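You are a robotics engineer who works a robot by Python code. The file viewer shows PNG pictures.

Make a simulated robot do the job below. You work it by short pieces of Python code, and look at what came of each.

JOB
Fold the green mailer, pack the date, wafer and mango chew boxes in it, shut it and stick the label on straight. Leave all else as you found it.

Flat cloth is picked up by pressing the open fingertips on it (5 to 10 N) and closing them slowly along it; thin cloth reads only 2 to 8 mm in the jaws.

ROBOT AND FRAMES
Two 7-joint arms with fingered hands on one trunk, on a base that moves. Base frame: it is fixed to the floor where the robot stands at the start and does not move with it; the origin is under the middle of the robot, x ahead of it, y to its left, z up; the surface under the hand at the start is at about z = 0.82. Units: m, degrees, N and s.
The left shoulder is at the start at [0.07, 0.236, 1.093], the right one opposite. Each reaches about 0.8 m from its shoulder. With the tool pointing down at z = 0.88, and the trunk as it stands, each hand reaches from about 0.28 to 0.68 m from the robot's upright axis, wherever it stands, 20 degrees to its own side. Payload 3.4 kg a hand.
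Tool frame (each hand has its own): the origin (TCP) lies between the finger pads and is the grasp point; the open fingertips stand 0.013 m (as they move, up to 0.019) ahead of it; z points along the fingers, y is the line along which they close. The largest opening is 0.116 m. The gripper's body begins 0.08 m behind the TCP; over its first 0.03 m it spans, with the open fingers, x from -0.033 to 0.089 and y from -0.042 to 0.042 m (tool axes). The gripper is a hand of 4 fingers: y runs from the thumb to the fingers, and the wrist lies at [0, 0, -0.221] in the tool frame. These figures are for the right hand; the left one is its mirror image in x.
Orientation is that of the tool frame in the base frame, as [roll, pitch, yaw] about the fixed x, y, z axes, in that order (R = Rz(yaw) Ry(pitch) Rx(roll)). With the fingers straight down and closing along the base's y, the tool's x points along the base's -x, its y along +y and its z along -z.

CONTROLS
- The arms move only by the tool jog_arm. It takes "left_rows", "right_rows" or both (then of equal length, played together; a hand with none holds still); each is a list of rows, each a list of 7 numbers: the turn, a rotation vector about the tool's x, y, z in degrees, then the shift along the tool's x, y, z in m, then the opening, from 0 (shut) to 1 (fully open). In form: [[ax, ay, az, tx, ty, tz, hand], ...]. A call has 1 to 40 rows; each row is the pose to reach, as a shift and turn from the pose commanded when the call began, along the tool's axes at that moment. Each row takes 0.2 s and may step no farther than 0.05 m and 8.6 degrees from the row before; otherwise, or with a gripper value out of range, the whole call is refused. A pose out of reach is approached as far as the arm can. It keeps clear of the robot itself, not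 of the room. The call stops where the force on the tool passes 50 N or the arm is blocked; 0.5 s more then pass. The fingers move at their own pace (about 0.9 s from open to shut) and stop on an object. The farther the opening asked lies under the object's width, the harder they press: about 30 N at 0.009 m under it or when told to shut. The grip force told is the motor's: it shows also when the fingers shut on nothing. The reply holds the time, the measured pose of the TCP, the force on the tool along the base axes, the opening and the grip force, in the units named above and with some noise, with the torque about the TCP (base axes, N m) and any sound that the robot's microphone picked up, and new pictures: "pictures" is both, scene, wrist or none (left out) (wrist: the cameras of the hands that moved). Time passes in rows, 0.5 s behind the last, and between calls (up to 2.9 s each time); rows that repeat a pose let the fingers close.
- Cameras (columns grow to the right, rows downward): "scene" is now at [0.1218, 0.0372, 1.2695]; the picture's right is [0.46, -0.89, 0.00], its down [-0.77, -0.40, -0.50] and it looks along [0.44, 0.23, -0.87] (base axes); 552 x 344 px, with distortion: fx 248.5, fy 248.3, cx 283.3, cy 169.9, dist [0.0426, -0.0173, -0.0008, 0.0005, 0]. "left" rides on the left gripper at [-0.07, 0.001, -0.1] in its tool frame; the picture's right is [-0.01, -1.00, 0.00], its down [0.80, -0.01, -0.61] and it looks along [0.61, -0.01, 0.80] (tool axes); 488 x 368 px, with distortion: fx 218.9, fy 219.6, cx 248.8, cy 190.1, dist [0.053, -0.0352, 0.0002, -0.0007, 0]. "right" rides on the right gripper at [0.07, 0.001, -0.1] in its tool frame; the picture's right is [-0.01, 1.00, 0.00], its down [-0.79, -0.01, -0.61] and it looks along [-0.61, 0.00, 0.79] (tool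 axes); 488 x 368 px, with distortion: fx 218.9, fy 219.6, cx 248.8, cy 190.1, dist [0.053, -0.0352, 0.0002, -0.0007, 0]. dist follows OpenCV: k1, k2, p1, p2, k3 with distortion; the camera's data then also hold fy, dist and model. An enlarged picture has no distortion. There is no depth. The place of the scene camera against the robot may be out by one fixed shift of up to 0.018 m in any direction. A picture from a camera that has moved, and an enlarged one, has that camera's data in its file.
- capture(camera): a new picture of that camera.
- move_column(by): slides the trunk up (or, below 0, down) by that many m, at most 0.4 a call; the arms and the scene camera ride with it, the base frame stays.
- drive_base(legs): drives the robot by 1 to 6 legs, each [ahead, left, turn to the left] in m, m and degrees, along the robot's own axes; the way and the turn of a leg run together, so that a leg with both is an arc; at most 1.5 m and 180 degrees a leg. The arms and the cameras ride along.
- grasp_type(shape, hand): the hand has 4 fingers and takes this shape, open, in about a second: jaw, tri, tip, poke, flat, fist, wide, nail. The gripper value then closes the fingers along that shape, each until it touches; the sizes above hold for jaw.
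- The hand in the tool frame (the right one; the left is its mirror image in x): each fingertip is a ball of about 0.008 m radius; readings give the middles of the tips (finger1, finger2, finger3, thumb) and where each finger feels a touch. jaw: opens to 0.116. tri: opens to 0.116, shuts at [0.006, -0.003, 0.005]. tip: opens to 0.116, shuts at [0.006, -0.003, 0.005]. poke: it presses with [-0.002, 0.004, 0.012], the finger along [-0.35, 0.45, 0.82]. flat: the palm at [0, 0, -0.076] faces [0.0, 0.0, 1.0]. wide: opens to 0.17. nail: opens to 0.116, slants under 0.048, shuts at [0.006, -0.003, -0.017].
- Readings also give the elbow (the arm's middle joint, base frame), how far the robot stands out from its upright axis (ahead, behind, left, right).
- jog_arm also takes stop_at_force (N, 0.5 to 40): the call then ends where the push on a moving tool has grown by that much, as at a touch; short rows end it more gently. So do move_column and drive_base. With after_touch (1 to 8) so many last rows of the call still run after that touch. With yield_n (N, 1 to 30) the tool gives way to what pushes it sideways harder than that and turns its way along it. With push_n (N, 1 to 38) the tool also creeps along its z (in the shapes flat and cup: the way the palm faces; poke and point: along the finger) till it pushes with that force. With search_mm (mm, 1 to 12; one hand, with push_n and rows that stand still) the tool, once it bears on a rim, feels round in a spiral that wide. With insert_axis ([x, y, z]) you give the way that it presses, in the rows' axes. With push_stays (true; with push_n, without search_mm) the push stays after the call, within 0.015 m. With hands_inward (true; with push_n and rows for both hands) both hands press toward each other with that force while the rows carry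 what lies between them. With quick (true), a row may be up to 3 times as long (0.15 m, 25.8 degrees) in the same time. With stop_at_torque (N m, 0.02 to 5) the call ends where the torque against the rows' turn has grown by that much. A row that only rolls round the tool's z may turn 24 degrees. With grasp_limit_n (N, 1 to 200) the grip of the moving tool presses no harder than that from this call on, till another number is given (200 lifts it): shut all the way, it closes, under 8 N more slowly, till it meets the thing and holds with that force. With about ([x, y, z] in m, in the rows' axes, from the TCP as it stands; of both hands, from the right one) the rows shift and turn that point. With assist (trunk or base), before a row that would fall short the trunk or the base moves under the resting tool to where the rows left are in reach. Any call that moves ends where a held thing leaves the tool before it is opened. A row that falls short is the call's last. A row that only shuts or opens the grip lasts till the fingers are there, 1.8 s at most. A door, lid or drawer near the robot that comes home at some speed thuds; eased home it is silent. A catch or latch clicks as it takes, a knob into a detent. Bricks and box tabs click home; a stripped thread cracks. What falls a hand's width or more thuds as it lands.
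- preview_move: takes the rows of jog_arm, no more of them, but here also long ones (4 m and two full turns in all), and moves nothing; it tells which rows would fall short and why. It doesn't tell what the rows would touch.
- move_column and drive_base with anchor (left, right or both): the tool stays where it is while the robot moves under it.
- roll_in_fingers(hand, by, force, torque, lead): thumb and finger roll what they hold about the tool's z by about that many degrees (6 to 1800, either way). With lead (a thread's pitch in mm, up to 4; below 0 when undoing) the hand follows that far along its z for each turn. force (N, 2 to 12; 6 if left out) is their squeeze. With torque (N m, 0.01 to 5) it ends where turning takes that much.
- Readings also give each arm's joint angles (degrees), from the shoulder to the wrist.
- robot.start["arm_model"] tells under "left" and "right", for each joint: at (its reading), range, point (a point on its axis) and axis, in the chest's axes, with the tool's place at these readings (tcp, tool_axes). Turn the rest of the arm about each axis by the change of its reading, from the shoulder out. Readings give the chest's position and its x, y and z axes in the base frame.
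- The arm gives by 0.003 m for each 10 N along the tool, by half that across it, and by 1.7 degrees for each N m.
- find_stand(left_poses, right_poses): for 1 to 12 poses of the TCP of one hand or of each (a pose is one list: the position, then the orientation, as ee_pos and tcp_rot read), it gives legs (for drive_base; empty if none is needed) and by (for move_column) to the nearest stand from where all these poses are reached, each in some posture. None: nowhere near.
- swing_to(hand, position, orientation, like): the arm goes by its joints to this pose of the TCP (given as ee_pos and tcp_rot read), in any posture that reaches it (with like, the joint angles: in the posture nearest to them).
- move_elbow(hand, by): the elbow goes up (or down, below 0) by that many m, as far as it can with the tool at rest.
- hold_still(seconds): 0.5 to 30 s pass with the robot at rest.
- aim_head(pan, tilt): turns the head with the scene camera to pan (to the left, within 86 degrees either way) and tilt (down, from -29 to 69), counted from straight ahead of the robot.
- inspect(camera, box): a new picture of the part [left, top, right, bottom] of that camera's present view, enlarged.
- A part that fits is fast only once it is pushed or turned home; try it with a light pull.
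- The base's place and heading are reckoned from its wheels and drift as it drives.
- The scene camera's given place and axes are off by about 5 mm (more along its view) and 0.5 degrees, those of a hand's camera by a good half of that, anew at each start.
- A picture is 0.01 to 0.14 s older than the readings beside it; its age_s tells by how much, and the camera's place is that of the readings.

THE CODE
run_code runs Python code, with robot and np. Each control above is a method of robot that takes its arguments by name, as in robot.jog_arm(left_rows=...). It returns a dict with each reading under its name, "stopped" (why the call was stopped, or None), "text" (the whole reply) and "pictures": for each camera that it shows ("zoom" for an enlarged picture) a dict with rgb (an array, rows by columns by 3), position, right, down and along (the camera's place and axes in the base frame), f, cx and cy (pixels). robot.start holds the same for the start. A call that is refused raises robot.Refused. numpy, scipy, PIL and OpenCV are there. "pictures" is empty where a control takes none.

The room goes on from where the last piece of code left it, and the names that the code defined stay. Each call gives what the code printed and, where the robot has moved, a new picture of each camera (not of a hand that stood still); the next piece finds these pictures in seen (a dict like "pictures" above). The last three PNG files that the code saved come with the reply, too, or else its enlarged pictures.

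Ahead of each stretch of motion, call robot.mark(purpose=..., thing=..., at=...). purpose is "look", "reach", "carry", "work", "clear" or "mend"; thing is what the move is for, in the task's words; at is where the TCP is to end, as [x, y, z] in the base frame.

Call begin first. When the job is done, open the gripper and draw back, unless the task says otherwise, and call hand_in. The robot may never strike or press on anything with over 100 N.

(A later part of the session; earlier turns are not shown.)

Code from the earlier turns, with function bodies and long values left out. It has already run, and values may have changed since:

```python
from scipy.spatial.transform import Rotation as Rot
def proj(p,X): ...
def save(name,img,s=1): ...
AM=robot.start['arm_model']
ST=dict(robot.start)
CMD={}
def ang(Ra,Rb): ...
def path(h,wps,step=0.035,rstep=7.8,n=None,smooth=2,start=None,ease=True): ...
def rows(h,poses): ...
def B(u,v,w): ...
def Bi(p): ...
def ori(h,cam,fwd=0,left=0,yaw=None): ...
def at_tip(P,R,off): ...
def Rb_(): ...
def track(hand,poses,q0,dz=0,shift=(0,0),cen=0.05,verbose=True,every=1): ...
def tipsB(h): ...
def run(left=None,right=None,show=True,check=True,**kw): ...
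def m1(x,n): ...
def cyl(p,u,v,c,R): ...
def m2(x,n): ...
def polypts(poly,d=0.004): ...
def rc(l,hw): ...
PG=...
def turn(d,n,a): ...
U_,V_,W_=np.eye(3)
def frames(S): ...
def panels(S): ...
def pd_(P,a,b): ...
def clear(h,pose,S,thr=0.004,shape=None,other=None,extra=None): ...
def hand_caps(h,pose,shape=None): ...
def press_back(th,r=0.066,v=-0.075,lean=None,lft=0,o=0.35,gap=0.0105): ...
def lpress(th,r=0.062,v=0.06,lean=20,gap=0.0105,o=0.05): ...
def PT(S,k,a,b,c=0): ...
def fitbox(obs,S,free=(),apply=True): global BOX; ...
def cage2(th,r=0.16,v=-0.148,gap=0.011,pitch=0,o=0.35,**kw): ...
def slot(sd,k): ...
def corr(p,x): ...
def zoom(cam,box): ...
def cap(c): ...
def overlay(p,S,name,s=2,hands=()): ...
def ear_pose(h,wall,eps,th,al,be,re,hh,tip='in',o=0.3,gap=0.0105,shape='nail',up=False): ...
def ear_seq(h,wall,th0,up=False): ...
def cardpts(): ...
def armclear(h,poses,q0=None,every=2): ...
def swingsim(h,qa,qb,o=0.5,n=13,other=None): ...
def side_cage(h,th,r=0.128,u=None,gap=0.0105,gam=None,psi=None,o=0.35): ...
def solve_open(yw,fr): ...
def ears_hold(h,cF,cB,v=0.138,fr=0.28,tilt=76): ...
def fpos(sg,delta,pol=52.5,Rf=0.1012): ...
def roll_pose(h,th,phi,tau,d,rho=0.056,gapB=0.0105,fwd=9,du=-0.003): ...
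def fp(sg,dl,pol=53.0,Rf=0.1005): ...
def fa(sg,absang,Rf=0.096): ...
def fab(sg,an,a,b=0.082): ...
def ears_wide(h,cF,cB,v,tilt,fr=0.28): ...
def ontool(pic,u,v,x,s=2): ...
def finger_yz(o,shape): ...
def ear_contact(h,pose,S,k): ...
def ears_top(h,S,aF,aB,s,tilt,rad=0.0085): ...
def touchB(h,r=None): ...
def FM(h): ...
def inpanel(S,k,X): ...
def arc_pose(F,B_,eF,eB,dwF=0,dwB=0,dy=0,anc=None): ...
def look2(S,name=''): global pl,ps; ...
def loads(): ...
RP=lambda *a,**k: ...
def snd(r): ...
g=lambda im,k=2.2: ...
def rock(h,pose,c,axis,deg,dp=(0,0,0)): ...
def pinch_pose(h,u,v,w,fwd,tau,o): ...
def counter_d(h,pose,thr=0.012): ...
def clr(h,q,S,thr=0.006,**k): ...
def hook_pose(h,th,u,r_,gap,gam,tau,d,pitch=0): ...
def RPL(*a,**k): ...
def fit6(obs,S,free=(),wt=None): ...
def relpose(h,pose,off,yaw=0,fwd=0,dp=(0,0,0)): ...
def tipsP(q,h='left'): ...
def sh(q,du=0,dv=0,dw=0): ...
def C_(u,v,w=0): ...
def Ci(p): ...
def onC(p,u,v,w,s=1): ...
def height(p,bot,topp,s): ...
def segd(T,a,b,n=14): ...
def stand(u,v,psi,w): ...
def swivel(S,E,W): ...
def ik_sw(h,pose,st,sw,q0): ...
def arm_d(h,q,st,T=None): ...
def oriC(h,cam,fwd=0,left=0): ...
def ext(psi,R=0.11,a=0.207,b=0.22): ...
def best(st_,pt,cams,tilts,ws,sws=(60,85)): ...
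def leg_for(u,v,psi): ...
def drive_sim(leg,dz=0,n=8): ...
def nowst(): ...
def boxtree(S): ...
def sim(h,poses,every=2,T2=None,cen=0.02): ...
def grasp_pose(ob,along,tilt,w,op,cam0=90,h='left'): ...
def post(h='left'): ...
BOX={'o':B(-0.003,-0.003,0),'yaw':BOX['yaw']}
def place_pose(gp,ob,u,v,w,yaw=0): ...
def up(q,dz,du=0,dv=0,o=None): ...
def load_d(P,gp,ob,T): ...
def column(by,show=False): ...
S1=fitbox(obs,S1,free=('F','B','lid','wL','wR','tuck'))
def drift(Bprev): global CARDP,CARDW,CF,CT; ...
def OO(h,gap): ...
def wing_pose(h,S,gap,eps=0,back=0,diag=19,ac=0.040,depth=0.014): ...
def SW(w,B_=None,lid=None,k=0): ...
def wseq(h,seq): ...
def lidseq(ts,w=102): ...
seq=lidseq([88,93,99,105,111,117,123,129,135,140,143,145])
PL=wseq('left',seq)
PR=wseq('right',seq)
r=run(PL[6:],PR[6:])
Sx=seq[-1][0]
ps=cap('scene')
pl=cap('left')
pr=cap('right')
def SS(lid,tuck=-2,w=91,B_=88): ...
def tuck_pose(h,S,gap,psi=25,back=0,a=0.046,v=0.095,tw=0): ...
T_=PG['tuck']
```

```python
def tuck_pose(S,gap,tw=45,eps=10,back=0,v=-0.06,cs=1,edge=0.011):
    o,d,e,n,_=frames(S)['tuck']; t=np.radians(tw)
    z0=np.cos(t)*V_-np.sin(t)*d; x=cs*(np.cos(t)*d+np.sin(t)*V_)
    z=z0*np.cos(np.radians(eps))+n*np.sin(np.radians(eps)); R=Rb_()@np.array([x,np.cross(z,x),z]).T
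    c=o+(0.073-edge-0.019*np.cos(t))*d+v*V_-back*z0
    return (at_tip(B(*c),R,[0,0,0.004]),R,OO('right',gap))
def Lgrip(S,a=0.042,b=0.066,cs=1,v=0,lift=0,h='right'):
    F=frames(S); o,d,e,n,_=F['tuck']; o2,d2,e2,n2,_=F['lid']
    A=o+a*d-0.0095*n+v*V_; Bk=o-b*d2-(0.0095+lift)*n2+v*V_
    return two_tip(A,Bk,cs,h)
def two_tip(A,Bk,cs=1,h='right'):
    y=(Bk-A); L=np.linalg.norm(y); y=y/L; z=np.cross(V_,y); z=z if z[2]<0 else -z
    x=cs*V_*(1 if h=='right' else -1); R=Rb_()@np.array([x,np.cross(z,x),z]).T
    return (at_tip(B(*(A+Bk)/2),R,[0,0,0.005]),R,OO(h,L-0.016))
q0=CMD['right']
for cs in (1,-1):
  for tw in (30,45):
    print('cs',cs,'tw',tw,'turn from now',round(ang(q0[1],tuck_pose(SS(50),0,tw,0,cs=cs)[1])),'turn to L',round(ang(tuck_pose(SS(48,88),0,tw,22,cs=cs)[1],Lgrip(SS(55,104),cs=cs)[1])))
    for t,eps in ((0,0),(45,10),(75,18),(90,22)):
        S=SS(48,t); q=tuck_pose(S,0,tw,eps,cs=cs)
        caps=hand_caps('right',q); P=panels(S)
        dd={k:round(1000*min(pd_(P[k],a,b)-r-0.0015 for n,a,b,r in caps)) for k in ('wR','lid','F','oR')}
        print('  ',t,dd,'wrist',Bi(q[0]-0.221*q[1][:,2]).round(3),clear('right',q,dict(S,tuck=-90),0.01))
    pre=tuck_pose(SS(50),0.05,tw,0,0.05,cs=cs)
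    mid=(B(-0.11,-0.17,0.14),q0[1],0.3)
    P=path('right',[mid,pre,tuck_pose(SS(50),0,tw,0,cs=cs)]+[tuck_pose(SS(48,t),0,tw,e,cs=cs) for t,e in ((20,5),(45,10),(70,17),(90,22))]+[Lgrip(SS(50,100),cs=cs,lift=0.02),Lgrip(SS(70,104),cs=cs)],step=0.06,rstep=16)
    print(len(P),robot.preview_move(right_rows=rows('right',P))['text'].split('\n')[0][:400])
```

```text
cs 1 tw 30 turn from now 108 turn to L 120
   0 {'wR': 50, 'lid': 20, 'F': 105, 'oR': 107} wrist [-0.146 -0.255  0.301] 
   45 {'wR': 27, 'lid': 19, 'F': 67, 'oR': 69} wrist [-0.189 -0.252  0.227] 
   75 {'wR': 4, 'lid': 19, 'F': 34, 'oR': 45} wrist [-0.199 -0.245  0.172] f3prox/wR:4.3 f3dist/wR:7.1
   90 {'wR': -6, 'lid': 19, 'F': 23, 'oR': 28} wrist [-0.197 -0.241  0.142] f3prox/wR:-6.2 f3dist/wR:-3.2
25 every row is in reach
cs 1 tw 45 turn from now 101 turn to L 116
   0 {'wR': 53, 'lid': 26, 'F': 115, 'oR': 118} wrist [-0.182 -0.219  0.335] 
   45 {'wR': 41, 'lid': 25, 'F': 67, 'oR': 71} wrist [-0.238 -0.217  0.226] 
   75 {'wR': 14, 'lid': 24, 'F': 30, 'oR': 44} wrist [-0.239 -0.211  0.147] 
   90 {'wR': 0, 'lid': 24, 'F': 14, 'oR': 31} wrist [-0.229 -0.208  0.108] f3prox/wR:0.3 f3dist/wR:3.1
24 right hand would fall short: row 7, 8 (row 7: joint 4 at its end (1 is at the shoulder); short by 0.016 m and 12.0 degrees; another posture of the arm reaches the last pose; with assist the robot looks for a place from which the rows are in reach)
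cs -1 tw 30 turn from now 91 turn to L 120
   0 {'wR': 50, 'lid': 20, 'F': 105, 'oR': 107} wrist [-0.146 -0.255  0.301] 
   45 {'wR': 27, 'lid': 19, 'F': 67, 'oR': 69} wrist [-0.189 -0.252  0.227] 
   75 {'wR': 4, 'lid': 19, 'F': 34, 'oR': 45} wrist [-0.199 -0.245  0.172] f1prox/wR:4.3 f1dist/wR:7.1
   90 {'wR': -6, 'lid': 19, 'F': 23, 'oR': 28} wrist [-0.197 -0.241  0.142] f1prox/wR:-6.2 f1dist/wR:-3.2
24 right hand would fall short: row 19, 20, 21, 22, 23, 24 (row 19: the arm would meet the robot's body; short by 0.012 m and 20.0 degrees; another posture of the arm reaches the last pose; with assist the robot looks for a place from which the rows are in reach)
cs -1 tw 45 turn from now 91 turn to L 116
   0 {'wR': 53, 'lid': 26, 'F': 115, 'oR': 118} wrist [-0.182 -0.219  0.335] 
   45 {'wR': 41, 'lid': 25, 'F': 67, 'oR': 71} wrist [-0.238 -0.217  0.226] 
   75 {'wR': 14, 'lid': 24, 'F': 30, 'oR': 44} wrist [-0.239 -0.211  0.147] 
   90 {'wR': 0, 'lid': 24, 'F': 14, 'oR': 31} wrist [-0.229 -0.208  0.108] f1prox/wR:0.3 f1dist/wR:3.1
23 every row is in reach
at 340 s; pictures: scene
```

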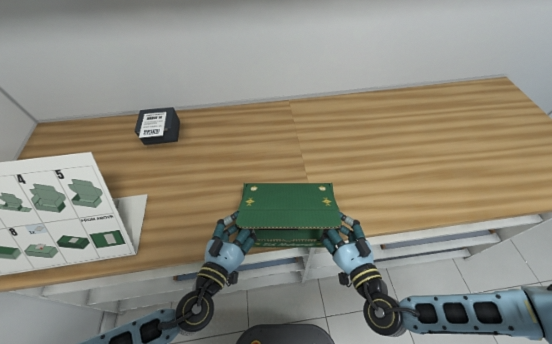

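```python
def relpath(h):
    p,R,o=CMD[h]; sv=1 if h=='left' else -1
    a=sh((p,R,OO(h,0.036)),dv=sv*0.006)
    b=sh((p,R,OO(h,0.04)),du=-0.040,dv=sv*0.016,dw=0.004)
    c=sh((p,R,OO(h,0.045)),du=-0.062,dv=sv*0.06,dw=0.012)
    return [sh((p,R,OO(h,0.02)),dv=sv*0.003),a]+path(h,[b,c],start=a,step=0.022)
RL=relpath('left'); RR=relpath('right')
for a,b in zip(RL,RR):
    print(Bi(a[0]).round(3),'|',clear('left',a,SS(57),0.005),'|',clear('right',b,SS(57),0.005),'|',clear('right',b,SS(48),0.005))
print(robot.preview_move(left_rows=rows('left',RL),right_rows=rows('right',RR))['text'].split('\n')[0])
def backstop(du=0.001,v=0.0,w=0.064,gap=0.07,fwd=-4):
    R=ori('left',180,fwd=fwd)
    return (at_tip(B(0.0833+0.0015+0.008+du,v,w),R,[-0.019,0,0.005]),R,OO('left',gap))
bs=backstop(); print(Bi(bs[0]),clear('left',bs,SS(50),0.006))
P=path('left',[(B(-0.04,0.21,0.17),ori('left',180,fwd=50),None),(B(0.09,0.17,0.15),ori('left',180,fwd=15),OO('left',0.07)),sh(bs,du=0.015,dw=0.045),bs],start=RL[-1],step=0.045)
print(len(P),robot.preview_move(left_rows=rows('left',RL+P))['text'].split('\n')[0])
sim('left',RL+P,2)
for q in P: print(Bi(q[0]).round(3),clear('left',q,SS(45),0.015))
```

```text
[-0.045  0.115  0.12 ] | thtip/wL:-0.7 | thtip/wR:-0.7 | thtip/wR:0.7
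[-0.045  0.118  0.12 ] |  |  | 
[-0.053  0.12   0.12 ] |  |  | 
[-0.071  0.124  0.122] |  |  | 
[-0.087  0.132  0.124] |  |  | 
[-0.095  0.148  0.127] |  |  | 
[-0.104  0.165  0.13 ] |  |  | 
[-0.107  0.172  0.132] |  |  | 
every row is in reach
[ 0.1131 -0.      0.0677] f1dist/B:0.6 thdist/B:0.6 f1dist/lid:0.7 thdist/lid:0.7 f1tip/B:1.2 thtip/B:1.4
15 left hand would fall short: row 21, 22, 23 (row 21: the arm is stretched; short by 0.005 m and 0.0 degrees; the last pose is in reach with the trunk moved by -0.1 m; with assist the robot looks for a place from which the rows are in reach)
0 [-0.005  0.116  0.12 ] [-6, 44, -61, 108, -83, -43, 39] e 0 sw 45 card [341, 270, 264, 239] 
2 [-0.012  0.123  0.12 ] [-7, 46, -61, 109, -84, -44, 40] e 0 sw 46 card [345, 272, 265, 235] 
4 [-0.043  0.14   0.124] [-10, 50, -64, 112, -88, -49, 42] e 0 sw 47 card [360, 287, 278, 230] 
6 [-0.054  0.175  0.13 ] [-12, 58, -64, 115, -90, -52, 48] e 0 sw 69 card [372, 280, 270, 205] 
8 [-0.048  0.186  0.136] [-12, 61, -63, 120, -82, -51, 42] e 0 sw 74 card [375, 282, 272, 197] 
10 [-0.015  0.198  0.154] [-7, 64, -58, 131, -46, -53, 13] e 0 sw 69 card [366, 290, 280, 184] 
12 [0.02  0.208 0.169] [5, 62, -55, 135, -13, -66, -12] e 0 sw 66 card [336, 282, 280, 174] 
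14 [0.073 0.181 0.161] [22, 49, -52, 122, 18, -74, -30] e 0 sw 60 card [276, 237, 251, 180] 
16 [0.127 0.154 0.152] [39, 35, -54, 98, 37, -83, -43] e 0 sw 57 card [224, 201, 236, 202] 
18 [0.141 0.079 0.135] [51, 17, -60, 72, 44, -86, -46] e 0 sw 54 card [219, 222, 299, 279] 
20 [ 0.146 -0.007  0.117] [67, -18, -66, 11, 56, -75, -62] e 2 sw 148 card [346, 343, 382, 366] 
22 [ 0.132 -0.023  0.068] [63, -19, -78, 10, 67, -69, -60] e 16 sw -114 card [349, 345, 382, 375] 
[-0.1    0.176  0.136] 
[-0.084  0.185  0.145] 
[-0.069  0.194  0.154] 
[-0.053  0.202  0.162] 
[-0.036  0.209  0.169] 
[-0.008  0.2    0.165] 
[0.021 0.191 0.161] f1prox/lid:6.3 f1prox/wL:6.3 f1dist/lid:9.1 f1dist/wL:9.1 f1prox/tuck:14.8
[0.05  0.182 0.156] f1prox/lid:11.6 f1prox/wL:11.6 f1dist/lid:12.5 f1dist/wL:12.5
[0.078 0.174 0.152] 
[0.096 0.145 0.145] 
[0.105 0.103 0.135] 
[0.115 0.06  0.126] 
[0.124 0.018 0.117] 
[0.12  0.    0.088] f1tip/B:8.5 f1tip/lid:8.5 thtip/B:8.5 thtip/lid:8.5
[ 0.113 -0.     0.068] f1dist/B:0.6 thdist/B:0.6 f1dist/lid:0.7 thdist/lid:0.7 f1tip/B:1.2 thtip/B:1.4 f1tip/lid:8.6
at 340 s; pictures: scene
```

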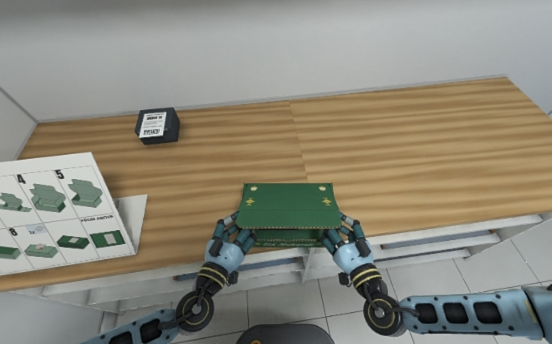

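```python
def backstop(du=0.001,v=-0.018,w=0.066,gap=0.085,fwd=-3,lean=14):
    R=ori('left',180,fwd=fwd,left=-lean); yv=(Rb_().T@R)[1,1]
    return (at_tip(B(0.0833+0.0015+0.008+du,v,w),R,[-0.019,-np.sign(yv)*(gap/2+0.008),0.005]),R,OO('left',gap))
for lean in (10,14,18):
    bs=backstop(lean=lean); print(lean,Bi(bs[0]).round(3),clear('left',bs,SS(50),0.006))
    P=path('left',[(B(-0.04,0.225,0.16),ori('left',180,fwd=55,left=-12),None),(B(0.10,0.20,0.14),ori('left',180,fwd=12,left=-lean),bs[2]),sh(bs,du=0.018,dw=0.035,dv=0.03),bs],start=RL[-1],step=0.045)
    print(len(P),robot.preview_move(left_rows=rows('left',RL+P))['text'].split('\n')[0])
    o=track('left',RL+P,ST['left_joint angles'],verbose=False,cen=0.02); print(o[-1][0].round(),o[-1][1])
sim('left',RL+P,2)
for q in P: print(Bi(q[0]).round(3),clear('left',q,SS(45),0.015))
```

```text
10 [0.113 0.032 0.061] f1dist/B:0.3 f1dist/lid:0.3 thdist/B:0.9 f1tip/B:1.1 thdist/lid:1.3 thtip/B:1.7
15 left hand would fall short: row 23 (row 23: the arm is stretched; short by 0.01 m and 0.0 degrees; the last pose is in reach with the trunk moved by -0.15 m; with assist the robot looks for a place from which the rows are in reach)
[ 61. -12. -68.  11.  68. -67. -71.] 0.0014958325408462381
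14 [0.113 0.032 0.058] f1dist/B:0.3 f1dist/lid:0.3 f1tip/B:1.1 thdist/B:1.2 thdist/lid:1.7 thtip/B:2.0 thprox/B:3.9
15 every row is in reach
[ 60. -11. -67.  11.  72. -65. -74.] 0.0007802622753731643
18 [0.113 0.031 0.054] thprox/B:-0.1 thprox/lid:-0.1 f1dist/B:0.3 f1dist/lid:0.3 f1tip/B:1.1 thdist/B:1.5 thdist/lid:2.1
15 every row is in reach
[ 60.  -9. -66.  11.  76. -64. -78.] 0.0006825945490680868
0 [-0.005  0.116  0.12 ] [-6, 44, -61, 108, -83, -43, 39] e 0 sw 45 card [341, 270, 264, 239] 
2 [-0.012  0.123  0.12 ] [-7, 46, -61, 109, -84, -44, 40] e 0 sw 46 card [345, 272, 265, 235] 
4 [-0.043  0.14   0.124] [-10, 50, -64, 112, -88, -49, 42] e 0 sw 47 card [360, 287, 278, 230] 
6 [-0.054  0.175  0.13 ] [-12, 58, -64, 115, -90, -52, 48] e 0 sw 69 card [372, 280, 270, 205] 
8 [-0.046  0.189  0.136] [-12, 61, -63, 119, -83, -51, 44] e 0 sw 78 card [375, 278, 268, 193] 
10 [-0.001  0.213  0.153] [-6, 68, -57, 130, -45, -48, 23] e 0 sw 81 card [369, 268, 258, 162] 
12 [0.045 0.215 0.156] [10, 69, -55, 129, -4, -47, -1] e 0 sw 81 card [345, 236, 226, 145] 
14 [0.09  0.198 0.149] [28, 62, -58, 117, 36, -49, -27] e 0 sw 78 card [302, 189, 180, 152] 
16 [0.135 0.182 0.143] [42, 50, -60, 95, 63, -59, -50] e 0 sw 73 card [252, 146, 144, 144] 
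18 [0.155 0.126 0.122] [51, 32, -63, 72, 70, -68, -58] e 0 sw 66 card [212, 157, 182, 182] 
20 [0.159 0.046 0.094] [58, 7, -65, 38, 73, -70, -68] e 0 sw 61 card [242, 221, 260, 261] 
22 [0.137 0.007 0.054] [60, -9, -66, 11, 76, -64, -78] e 1 sw 107 card [304, 276, 296, 296] 
[-0.098  0.179  0.136] 
[-0.078  0.195  0.144] 
[-0.057  0.211  0.153] 
[-0.037  0.224  0.16 ] 
[-0.013  0.22   0.156] 
[0.011 0.216 0.153] 
[0.034 0.212 0.149] 
[0.058 0.207 0.146] 
[0.082 0.203 0.143] 
[0.102 0.19  0.137] 
[0.111 0.151 0.122] 
[0.12  0.112 0.108] 
[0.128 0.073 0.094] 
[0.12  0.043 0.068] f1tip/B:8.0 f1tip/lid:8.0 thdist/B:8.3 thdist/lid:8.6 thtip/B:9.0 f1dist/B:12.3 f1dist/lid:12.3
[0.113 0.031 0.054] thprox/B:-0.1 thprox/lid:-0.1 f1dist/B:0.3 f1dist/lid:0.3 f1tip/B:1.1 thdist/B:1.5 thdist/lid:2.1
at 340 s; pictures: scene
```

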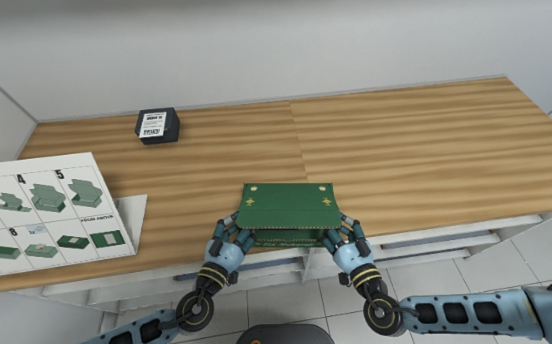

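```python
robot.mark(purpose='clear',thing="green mailer's lid wings",at=RR[-1][0].tolist())
r=run(RL,RR); snd(r)
ps=cap('scene'); pl=cap('left'); pr=cap('right'); Sx=SS(52); overlay(ps,Sx,'s.png',3); overlay(pl,Sx,'l.png'); overlay(pr,Sx,'r.png')
```

```text
t=343.1 stopped=None
 left: p=[0.2148, 0.1572, 0.9525] rpy=[127.2, -70.9, 44.1] F=[0.5, 0.2, 0.4] M=[0.0, -0.02, -0.02] open=0.0448 grip=0.1 q=[-15.2, 58.5, -61.6, 116.5, -91.5, -50.8, 48.1] elb=[-0.1194, 0.4024, 1.1834]
 right: p=[0.2655, -0.1838, 0.9515] rpy=[126.1, 70.9, 150.5] F=[0.1, 0.6, 0.4] M=[0.0, 0.0, -0.01] open=0.0449 grip=0.1 q=[27.3, 62.3, -110.9, 115.9, -79.3, -71.7, 53.1] elb=[0.1064, -0.495, 1.2064]
 left joints allow a turn about the tool's z of: [220.0, -120.0]
 right joints allow a turn about the tool's z of: [120.0, -230.0]
  err left [-1.4 -1.8  1. ] 0.3
  err right [ 1.5 -2.3 -0. ] 0.3
SOUND: []
at 343 s; pictures: scene, right, left, s.png, l.png, r.png
```

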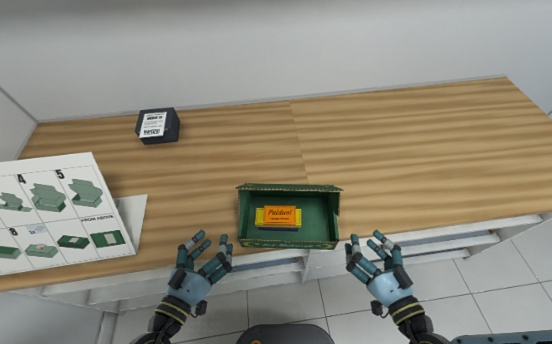

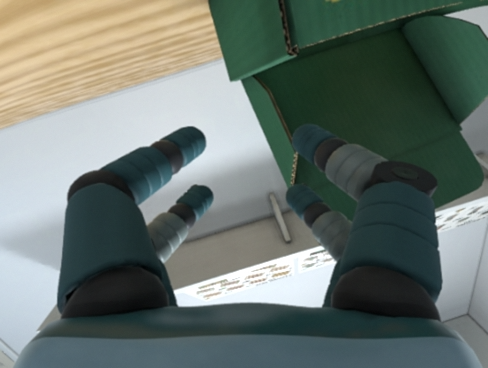

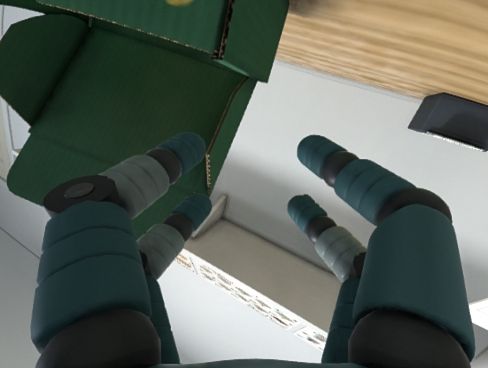

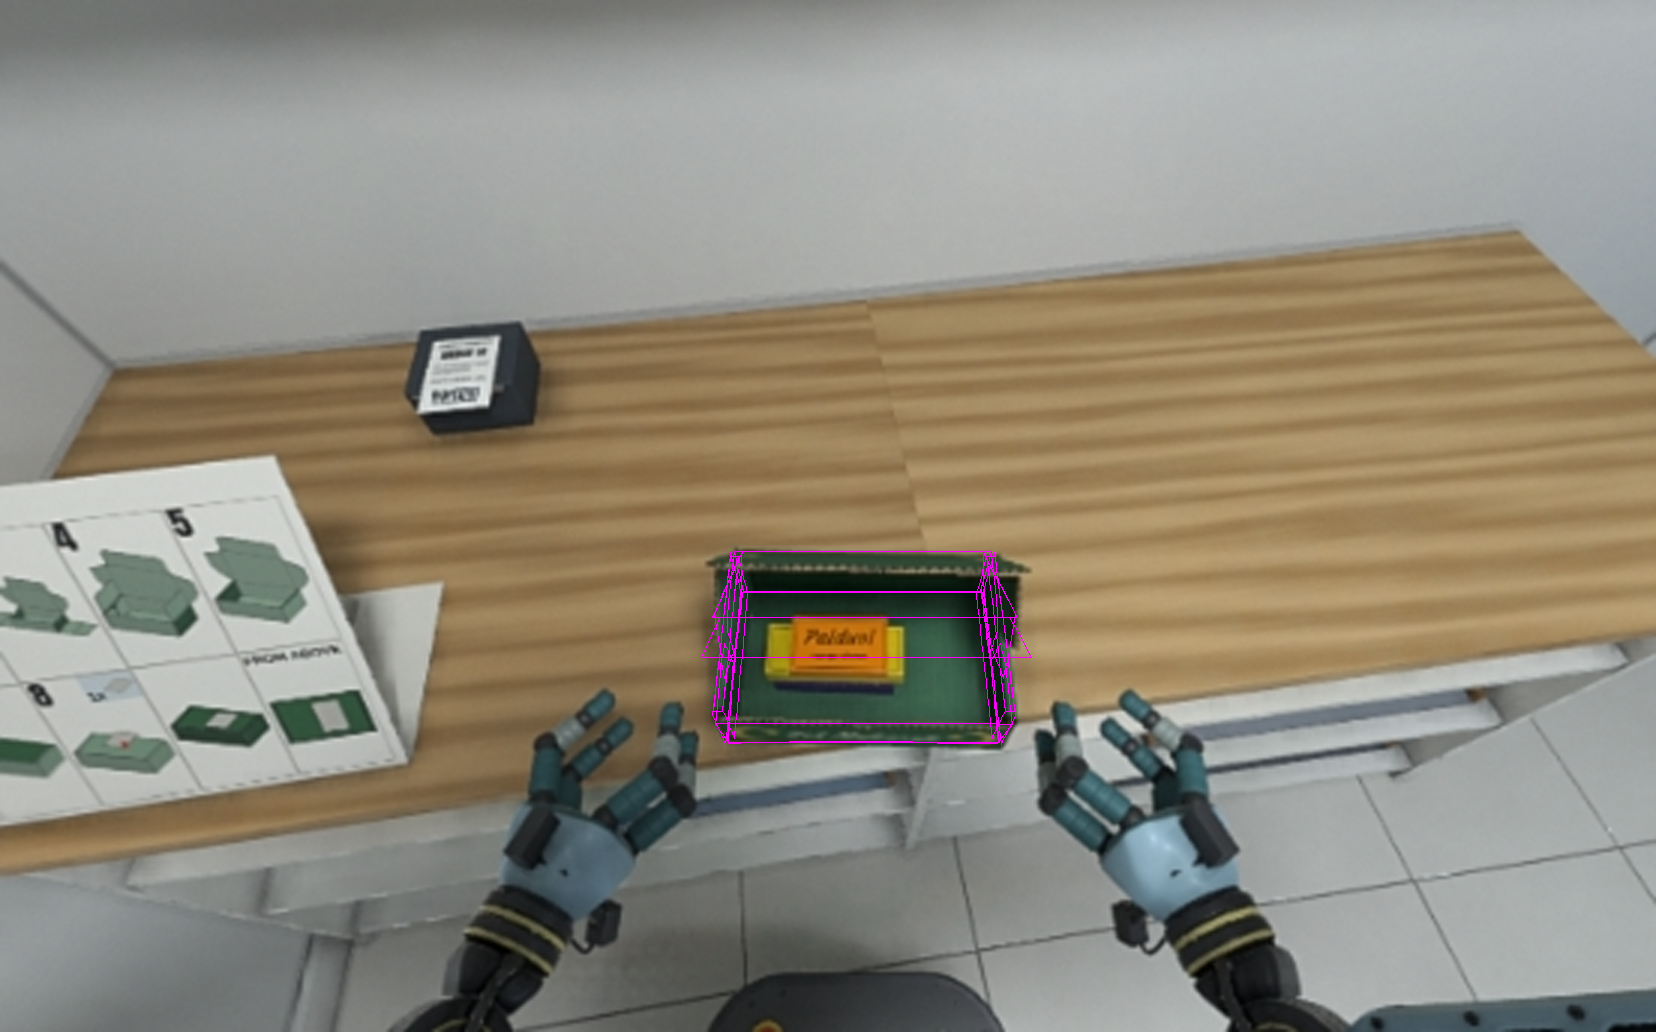

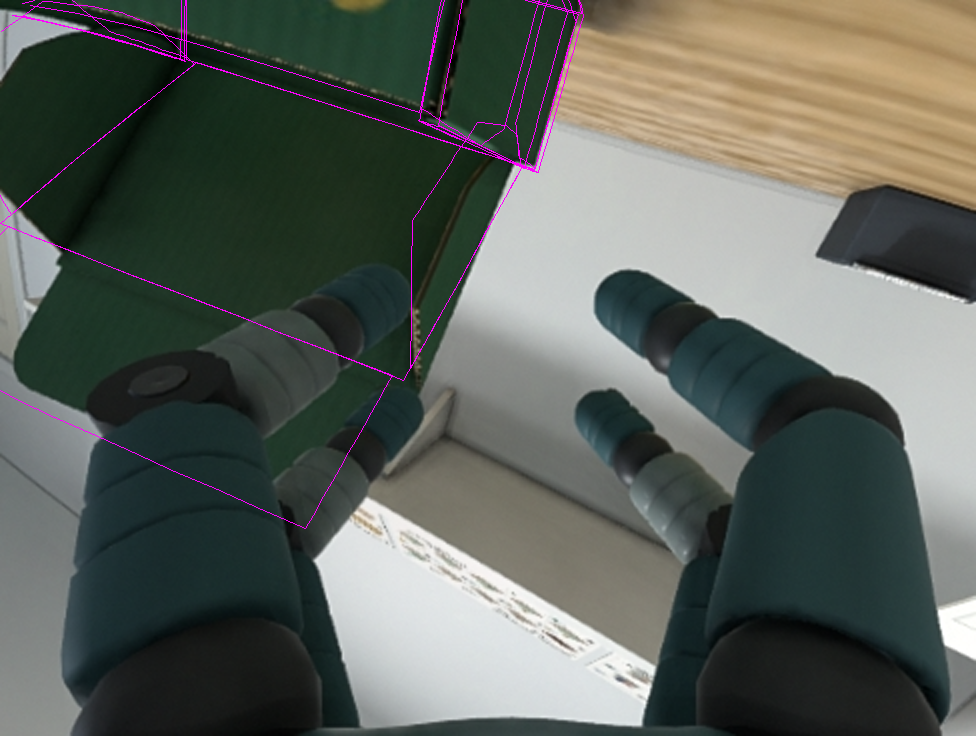

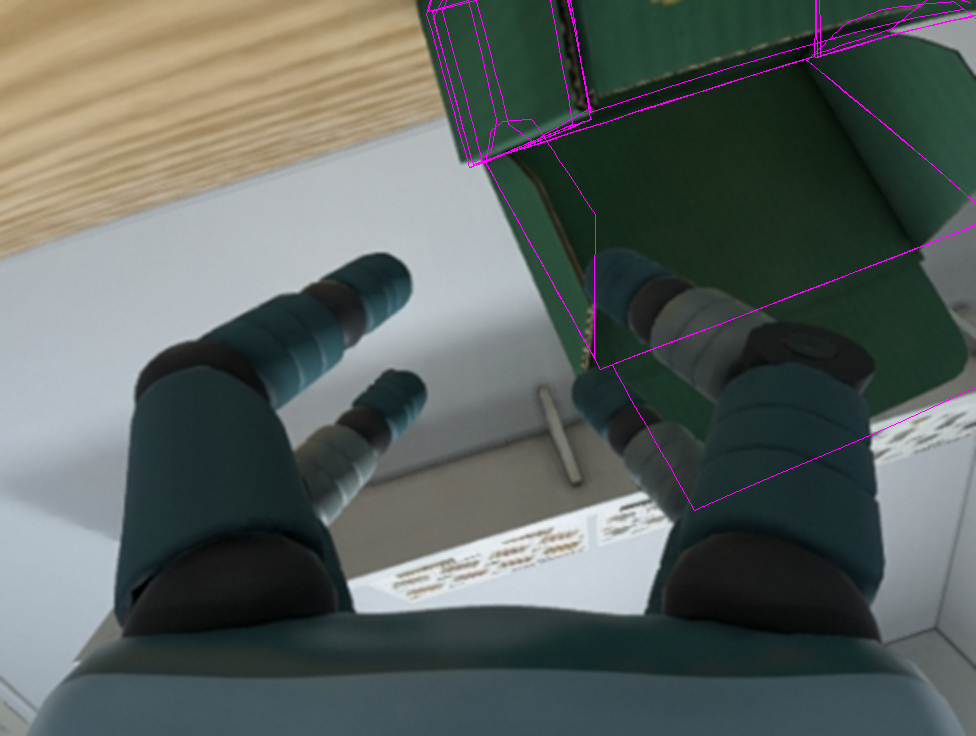

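```python
zs=zoom('scene',[225,165,355,260]); zl=zoom('left',[200,20,400,200]); zr=zoom('right',[130,20,330,200])
save('zs.png',g(zs['rgb']),2); save('zl.png',g(zl['rgb']),2); save('zr.png',g(zr['rgb']),2)
print(zs['rgb'].shape,zl['rgb'].shape)
```

```text
(347, 552, 3) (372, 488, 3)
at 343 s; pictures: zs.png, zl.png, zr.png
```

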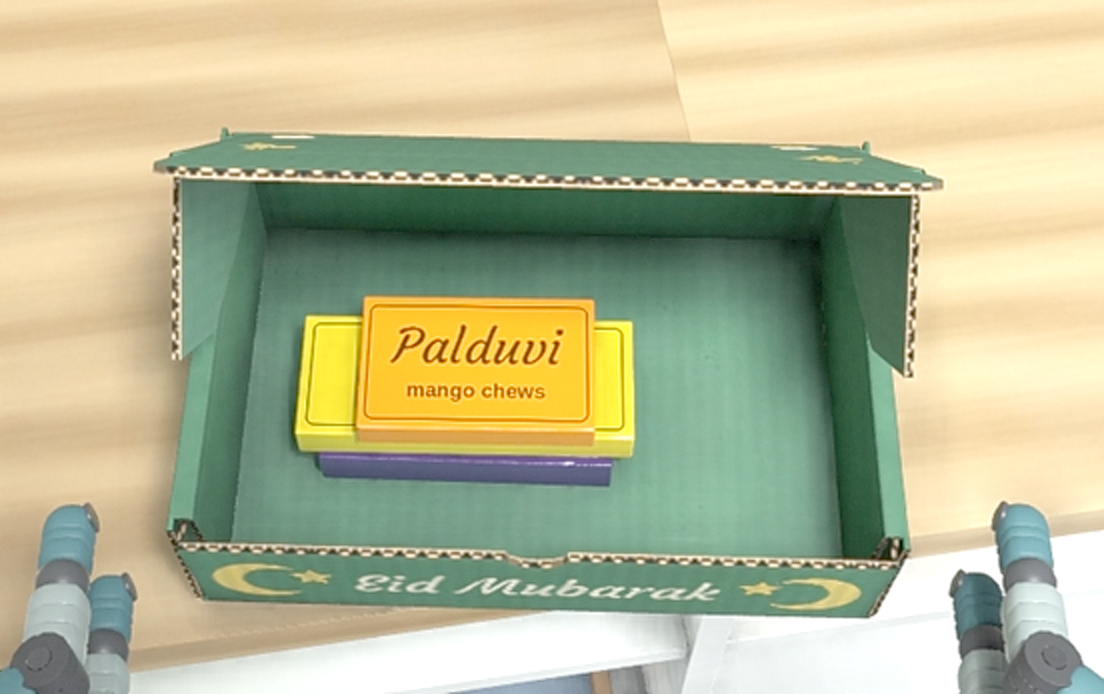

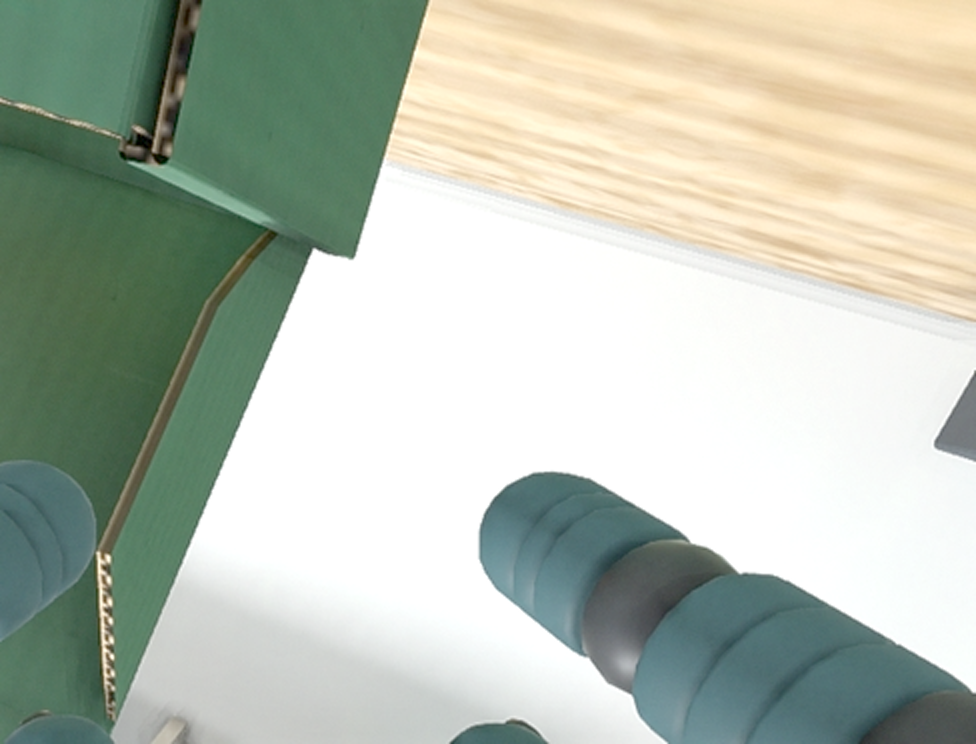

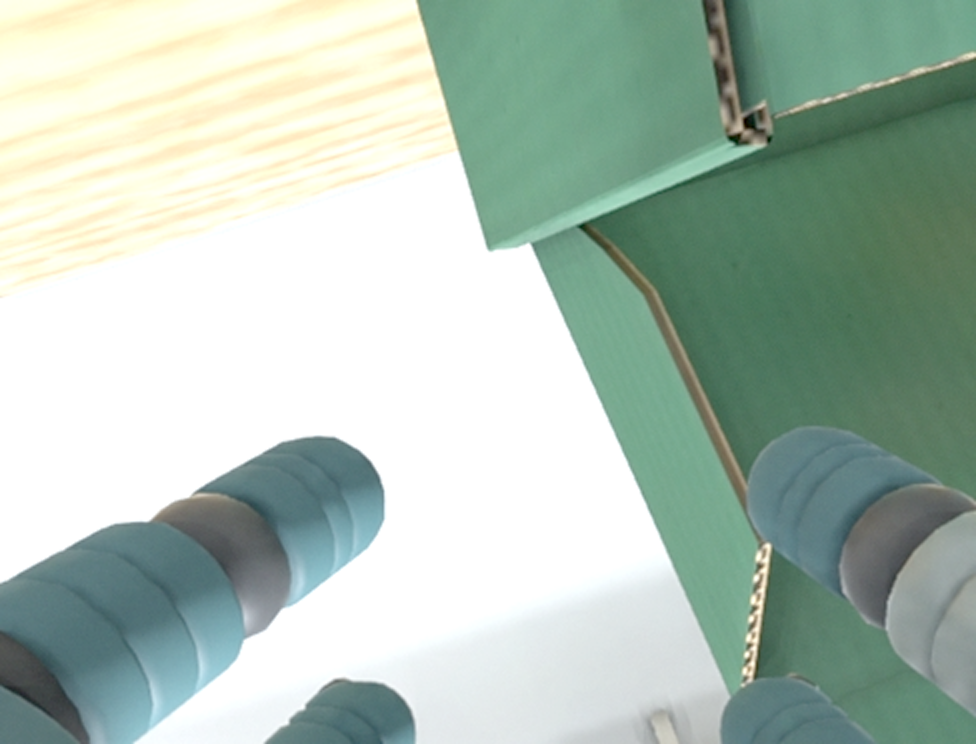

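```python
print(PG['outer'].min(0),PG['outer'].max(0),PG['wall'].min(0),PG['wall'].max(0),PG['strip'].min(0),PG['strip'].max(0))
S=SS(34,-2,84,86)
obs=[(zs,('wL',0.069,0.130),176,357,2),(zs,('wR',0.069,0.130),909,375,2),
     (zs,('F',0.0,0.128,-0.0015),199,598,2),(zs,('F',0.0,-0.128,-0.0015),872,616,2),
     (zs,('F',0.076,0.128,0),174,543,2),(zs,('F',0.076,-0.128,0),908,559,2),
     (zs,('tuck',0.073,0.0),547,181,2),
     (zl,('wL',0.069,0.130),104,552,2),(zl,('wL',0.069,0.066),212,302,2),(zl,('oL',0.079,0.08,-0.0015),353,257,2),(zl,('oL',0.079,-0.08,0),163,160,2),
     (zr,('wR',0.069,0.130),764,543,2),(zr,('wR',0.069,0.066),651,292,2),(zr,('oR',0.079,0.08,-0.0015),491,249,2),(zr,('oR',0.079,-0.08,0),736,137,2),
     (pl,('wR',0.0,0.154),921,257,2) if False else (pl,('wR',0.0,0.154),921,257,2),
     (pr,('wL',0.0,0.154),60,263,2)]
for p,q,u,v,s in obs[-2:]: print(proj(p,B(*PT(S,*q)))*2)
```

```text
[ 0.    -0.082] [0.078 0.082] [ 0.    -0.127] [0.077 0.127] [ 0.    -0.078] [0.008 0.078]
[[ 97.2785 265.15  ]]
[[897.931  259.1295]]
at 343 s; pictures: none, as the robot has not moved
```

```python
obs[-2]=(pl,('wR',0.0,0.154),61,263,2); obs[-1]=(pr,('wL',0.0,0.154),921,257,2)
Bprev=dict(BOX)
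S2=fitbox(obs,S,free=('F','B','lid','wL','wR','tuck'),apply=True)
overlay(zs,S2,'zs.png'); overlay(zl,S2,'zl.png'); overlay(zr,S2,'zr.png')
```

```text
shift [-0.0042 -0.0021 -1.5998] {'F': np.float64(88.4), 'B': np.float64(86.3), 'lid': np.float64(38.0), 'wL': np.float64(88.7), 'wR': np.float64(88.6), 'tuck': np.float64(-0.8)} res [ 1.   0.5 -3.6  0.7  1.8  3.9 -4.1  4.1 -0.9 -0.8 -4.8  1.1 -1.8 -0.  -1.6  4.2  2.2 -4.3 -2.5  6.9 -3.9 12.6  1.6  3.7 -3.8 -3.4  1.3  7.9  2.2 17.2  1.5
 -2.4 -3.1 -1.9]
{'o': array([0.3422, 0.001 , 0.82  ]), 'yaw': 6.402100644431913}
at 343 s; pictures: zs.png, zl.png, zr.png
```

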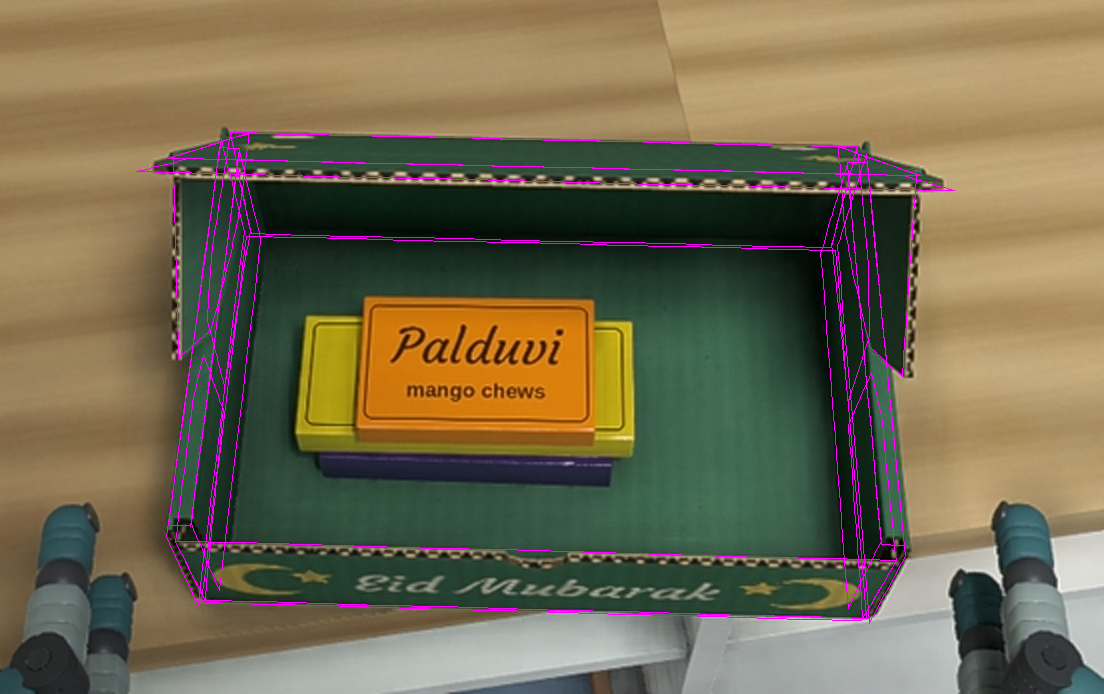

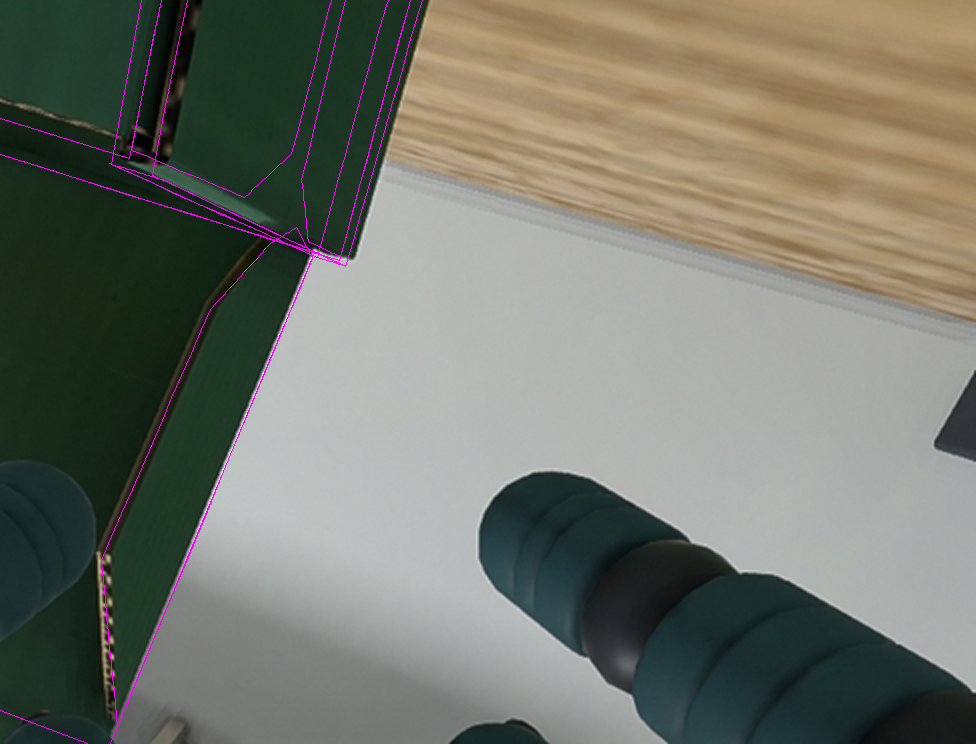

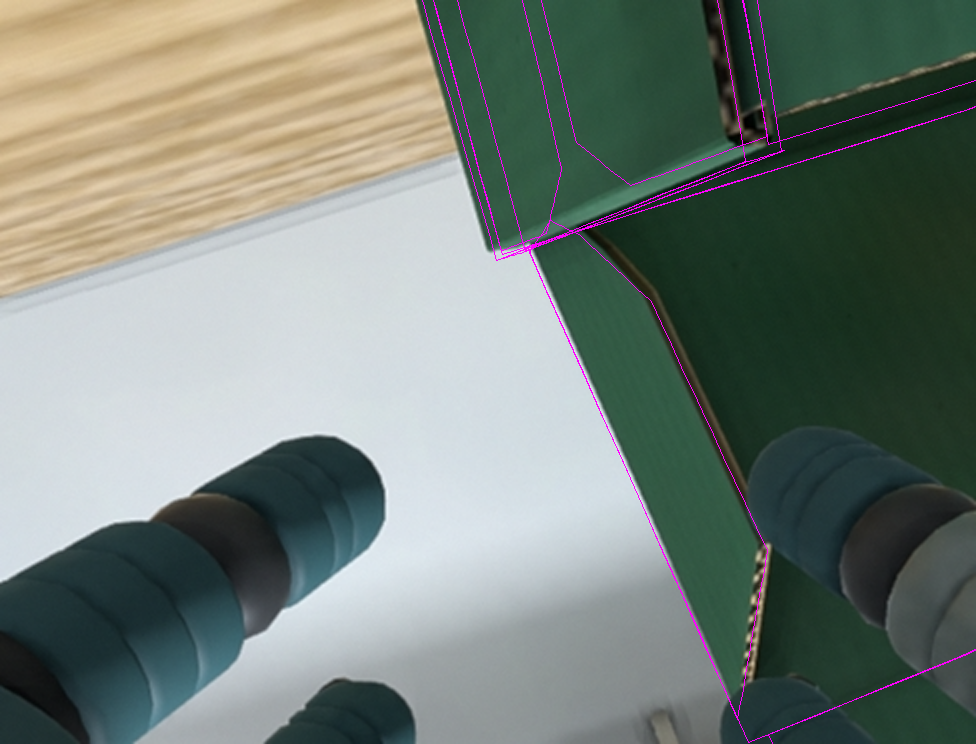

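```python
def SS(lid,tuck=-1,w=89,B_=86.3): return dict(S2,B=B_,lid=lid,tuck=tuck,wL=w,wR=w,F=86.5)
for cs,tw,v in ((1,30,-0.06),(1,38,-0.055),(1,45,-0.05),(-1,38,-0.055),(-1,45,-0.05)):
    print('cs',cs,'tw',tw,'turn from now',round(ang(CMD['right'][1],tuck_pose(SS(38),0,tw,0,cs=cs)[1])),'turn to L',round(ang(tuck_pose(SS(38,85),0,tw,18,cs=cs)[1],Lgrip(SS(45,104),cs=cs)[1])))
    for t,eps in ((75,16),(85,18)):
        S=SS(38,t); q=tuck_pose(S,0,tw,eps,cs=cs,v=v)
        caps=hand_caps('right',q); P=panels(S)
        dd={k:round(1000*min(pd_(P[k],a,b)-r-0.0015 for n,a,b,r in caps)) for k in ('wR','lid','F','oR')}
        print('  ',t,dd,'wrist',Bi(q[0]-0.221*q[1][:,2]).round(3))
    pre=tuck_pose(SS(38),0.05,tw,0,0.075,cs=cs,v=v)
    P=path('right',[sh(pre,dv=-0.03,du=-0.01,dw=-0.02),pre,tuck_pose(SS(38),0,tw,0,cs=cs,v=v)]+[tuck_pose(SS(38,t),0,tw,e,cs=cs,v=v) for t,e in ((20,5),(45,10),(70,15),(85,18))]+[Lgrip(SS(42,100),cs=cs,lift=0.02),Lgrip(SS(58,104),cs=cs),Lgrip(SS(74,104),cs=cs)],step=0.06,rstep=14)
    print(len(P),robot.preview_move(right_rows=rows('right',P))['text'].split('\n')[0][:400])
    o=track('right',P,ST['right_joint angles'],verbose=False,cen=0.02); Q=np.array([x[0] for x in o]); print('   min',Q.min(0).round(),'max',Q.max(0).round())
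print(AM['right']['range'])
```

```text
cs 1 tw 30 turn from now 118 turn to L 121
   75 {'wR': 4, 'lid': 19, 'F': 67, 'oR': 74} wrist [-0.17  -0.247  0.22 ]
   85 {'wR': -3, 'lid': 19, 'F': 59, 'oR': 62} wrist [-0.172 -0.245  0.198]
28 right hand would fall short: row 14, 15, 16, 17, 18, 19, 20, 21, 22, 23, 24, 25, 26, 27, 28 (row 14: joint 1, 2 at its end (1 is at the shoulder); short by 0.014 m and 14.0 degrees; another posture of the arm reaches the last pose; with assist the robot looks for a place from which the rows are in reach)
   min [ -66.   66. -107.  121.  -76.  -66. -144.] max [ 36. 147. 116. 144. 164. 115.  88.]
cs 1 tw 38 turn from now 114 turn to L 119
   75 {'wR': 12, 'lid': 22, 'F': 65, 'oR': 77} wrist [-0.195 -0.225  0.211]
   85 {'wR': 4, 'lid': 21, 'F': 55, 'oR': 63} wrist [-0.195 -0.224  0.185]
27 every row is in reach
   min [ -25.    7. -106.   91.  -75. -105.   -6.] max [ 49.  94. -26. 144. 117.  18.  82.]
cs 1 tw 45 turn from now 110 turn to L 117
   75 {'wR': 20, 'lid': 24, 'F': 64, 'oR': 77} wrist [-0.215 -0.203  0.204]
   85 {'wR': 12, 'lid': 24, 'F': 52, 'oR': 66} wrist [-0.213 -0.201  0.175]
27 right hand would fall short: row 5, 6, 7, 8, 9, 10 (row 5: joint 4 at its end (1 is at the shoulder); short by 0.015 m and 10.0 degrees; another posture of the arm reaches the last pose; with assist the robot looks for a place from which the rows are in reach)
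   min [ -35.    7. -106.   92.  -76. -102.   39.] max [ 51.  93. -10. 144.  72.  32.  85.]
cs -1 tw 38 turn from now 86 turn to L 119
   75 {'wR': 12, 'lid': 22, 'F': 65, 'oR': 77} wrist [-0.195 -0.225  0.211]
   85 {'wR': 4, 'lid': 21, 'F': 55, 'oR': 63} wrist [-0.195 -0.224  0.185]
25 right hand would fall short: row 11, 12, 13, 14, 15, 16, 17, 18, 19, 20, 21, 22, 23, 24, 25 (row 11: joint 1, 2 at its end (1 is at the shoulder); short by 0.008 m and 7.0 degrees; another posture of the arm reaches the last pose; with assist the robot looks for a place from which the rows are in reach)
   min [ -66.  -23. -107.   91. -164.  -65.  -64.] max [ 68. 113.  51. 142. -82.  92. 105.]
cs -1 tw 45 turn from now 87 turn to L 117
   75 {'wR': 20, 'lid': 24, 'F': 64, 'oR': 77} wrist [-0.215 -0.203  0.204]
   85 {'wR': 12, 'lid': 24, 'F': 52, 'oR': 66} wrist [-0.213 -0.201  0.175]
25 right hand would fall short: row 11, 12, 13, 14, 15, 16, 17, 18, 19, 20, 21, 22, 23, 24, 25 (row 11: joint 1, 2 at its end (1 is at the shoulder); short by 0.008 m and 7.0 degrees; another posture of the arm reaches the last pose; with assist the robot looks for a place from which the rows are in reach)
   min [ -66.   66. -107.  102.  -86. -102. -100.] max [ 39. 147.  55. 143.  96.  -5.  48.]
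[[-66.0, 170.0], [-23.0, 147.0], [-147.0, 147.0], [2.0, 144.0], [-164.0, 164.0], [-115.0, 115.0], [-172.0, 172.0]]
at 343 s; pictures: scene
```

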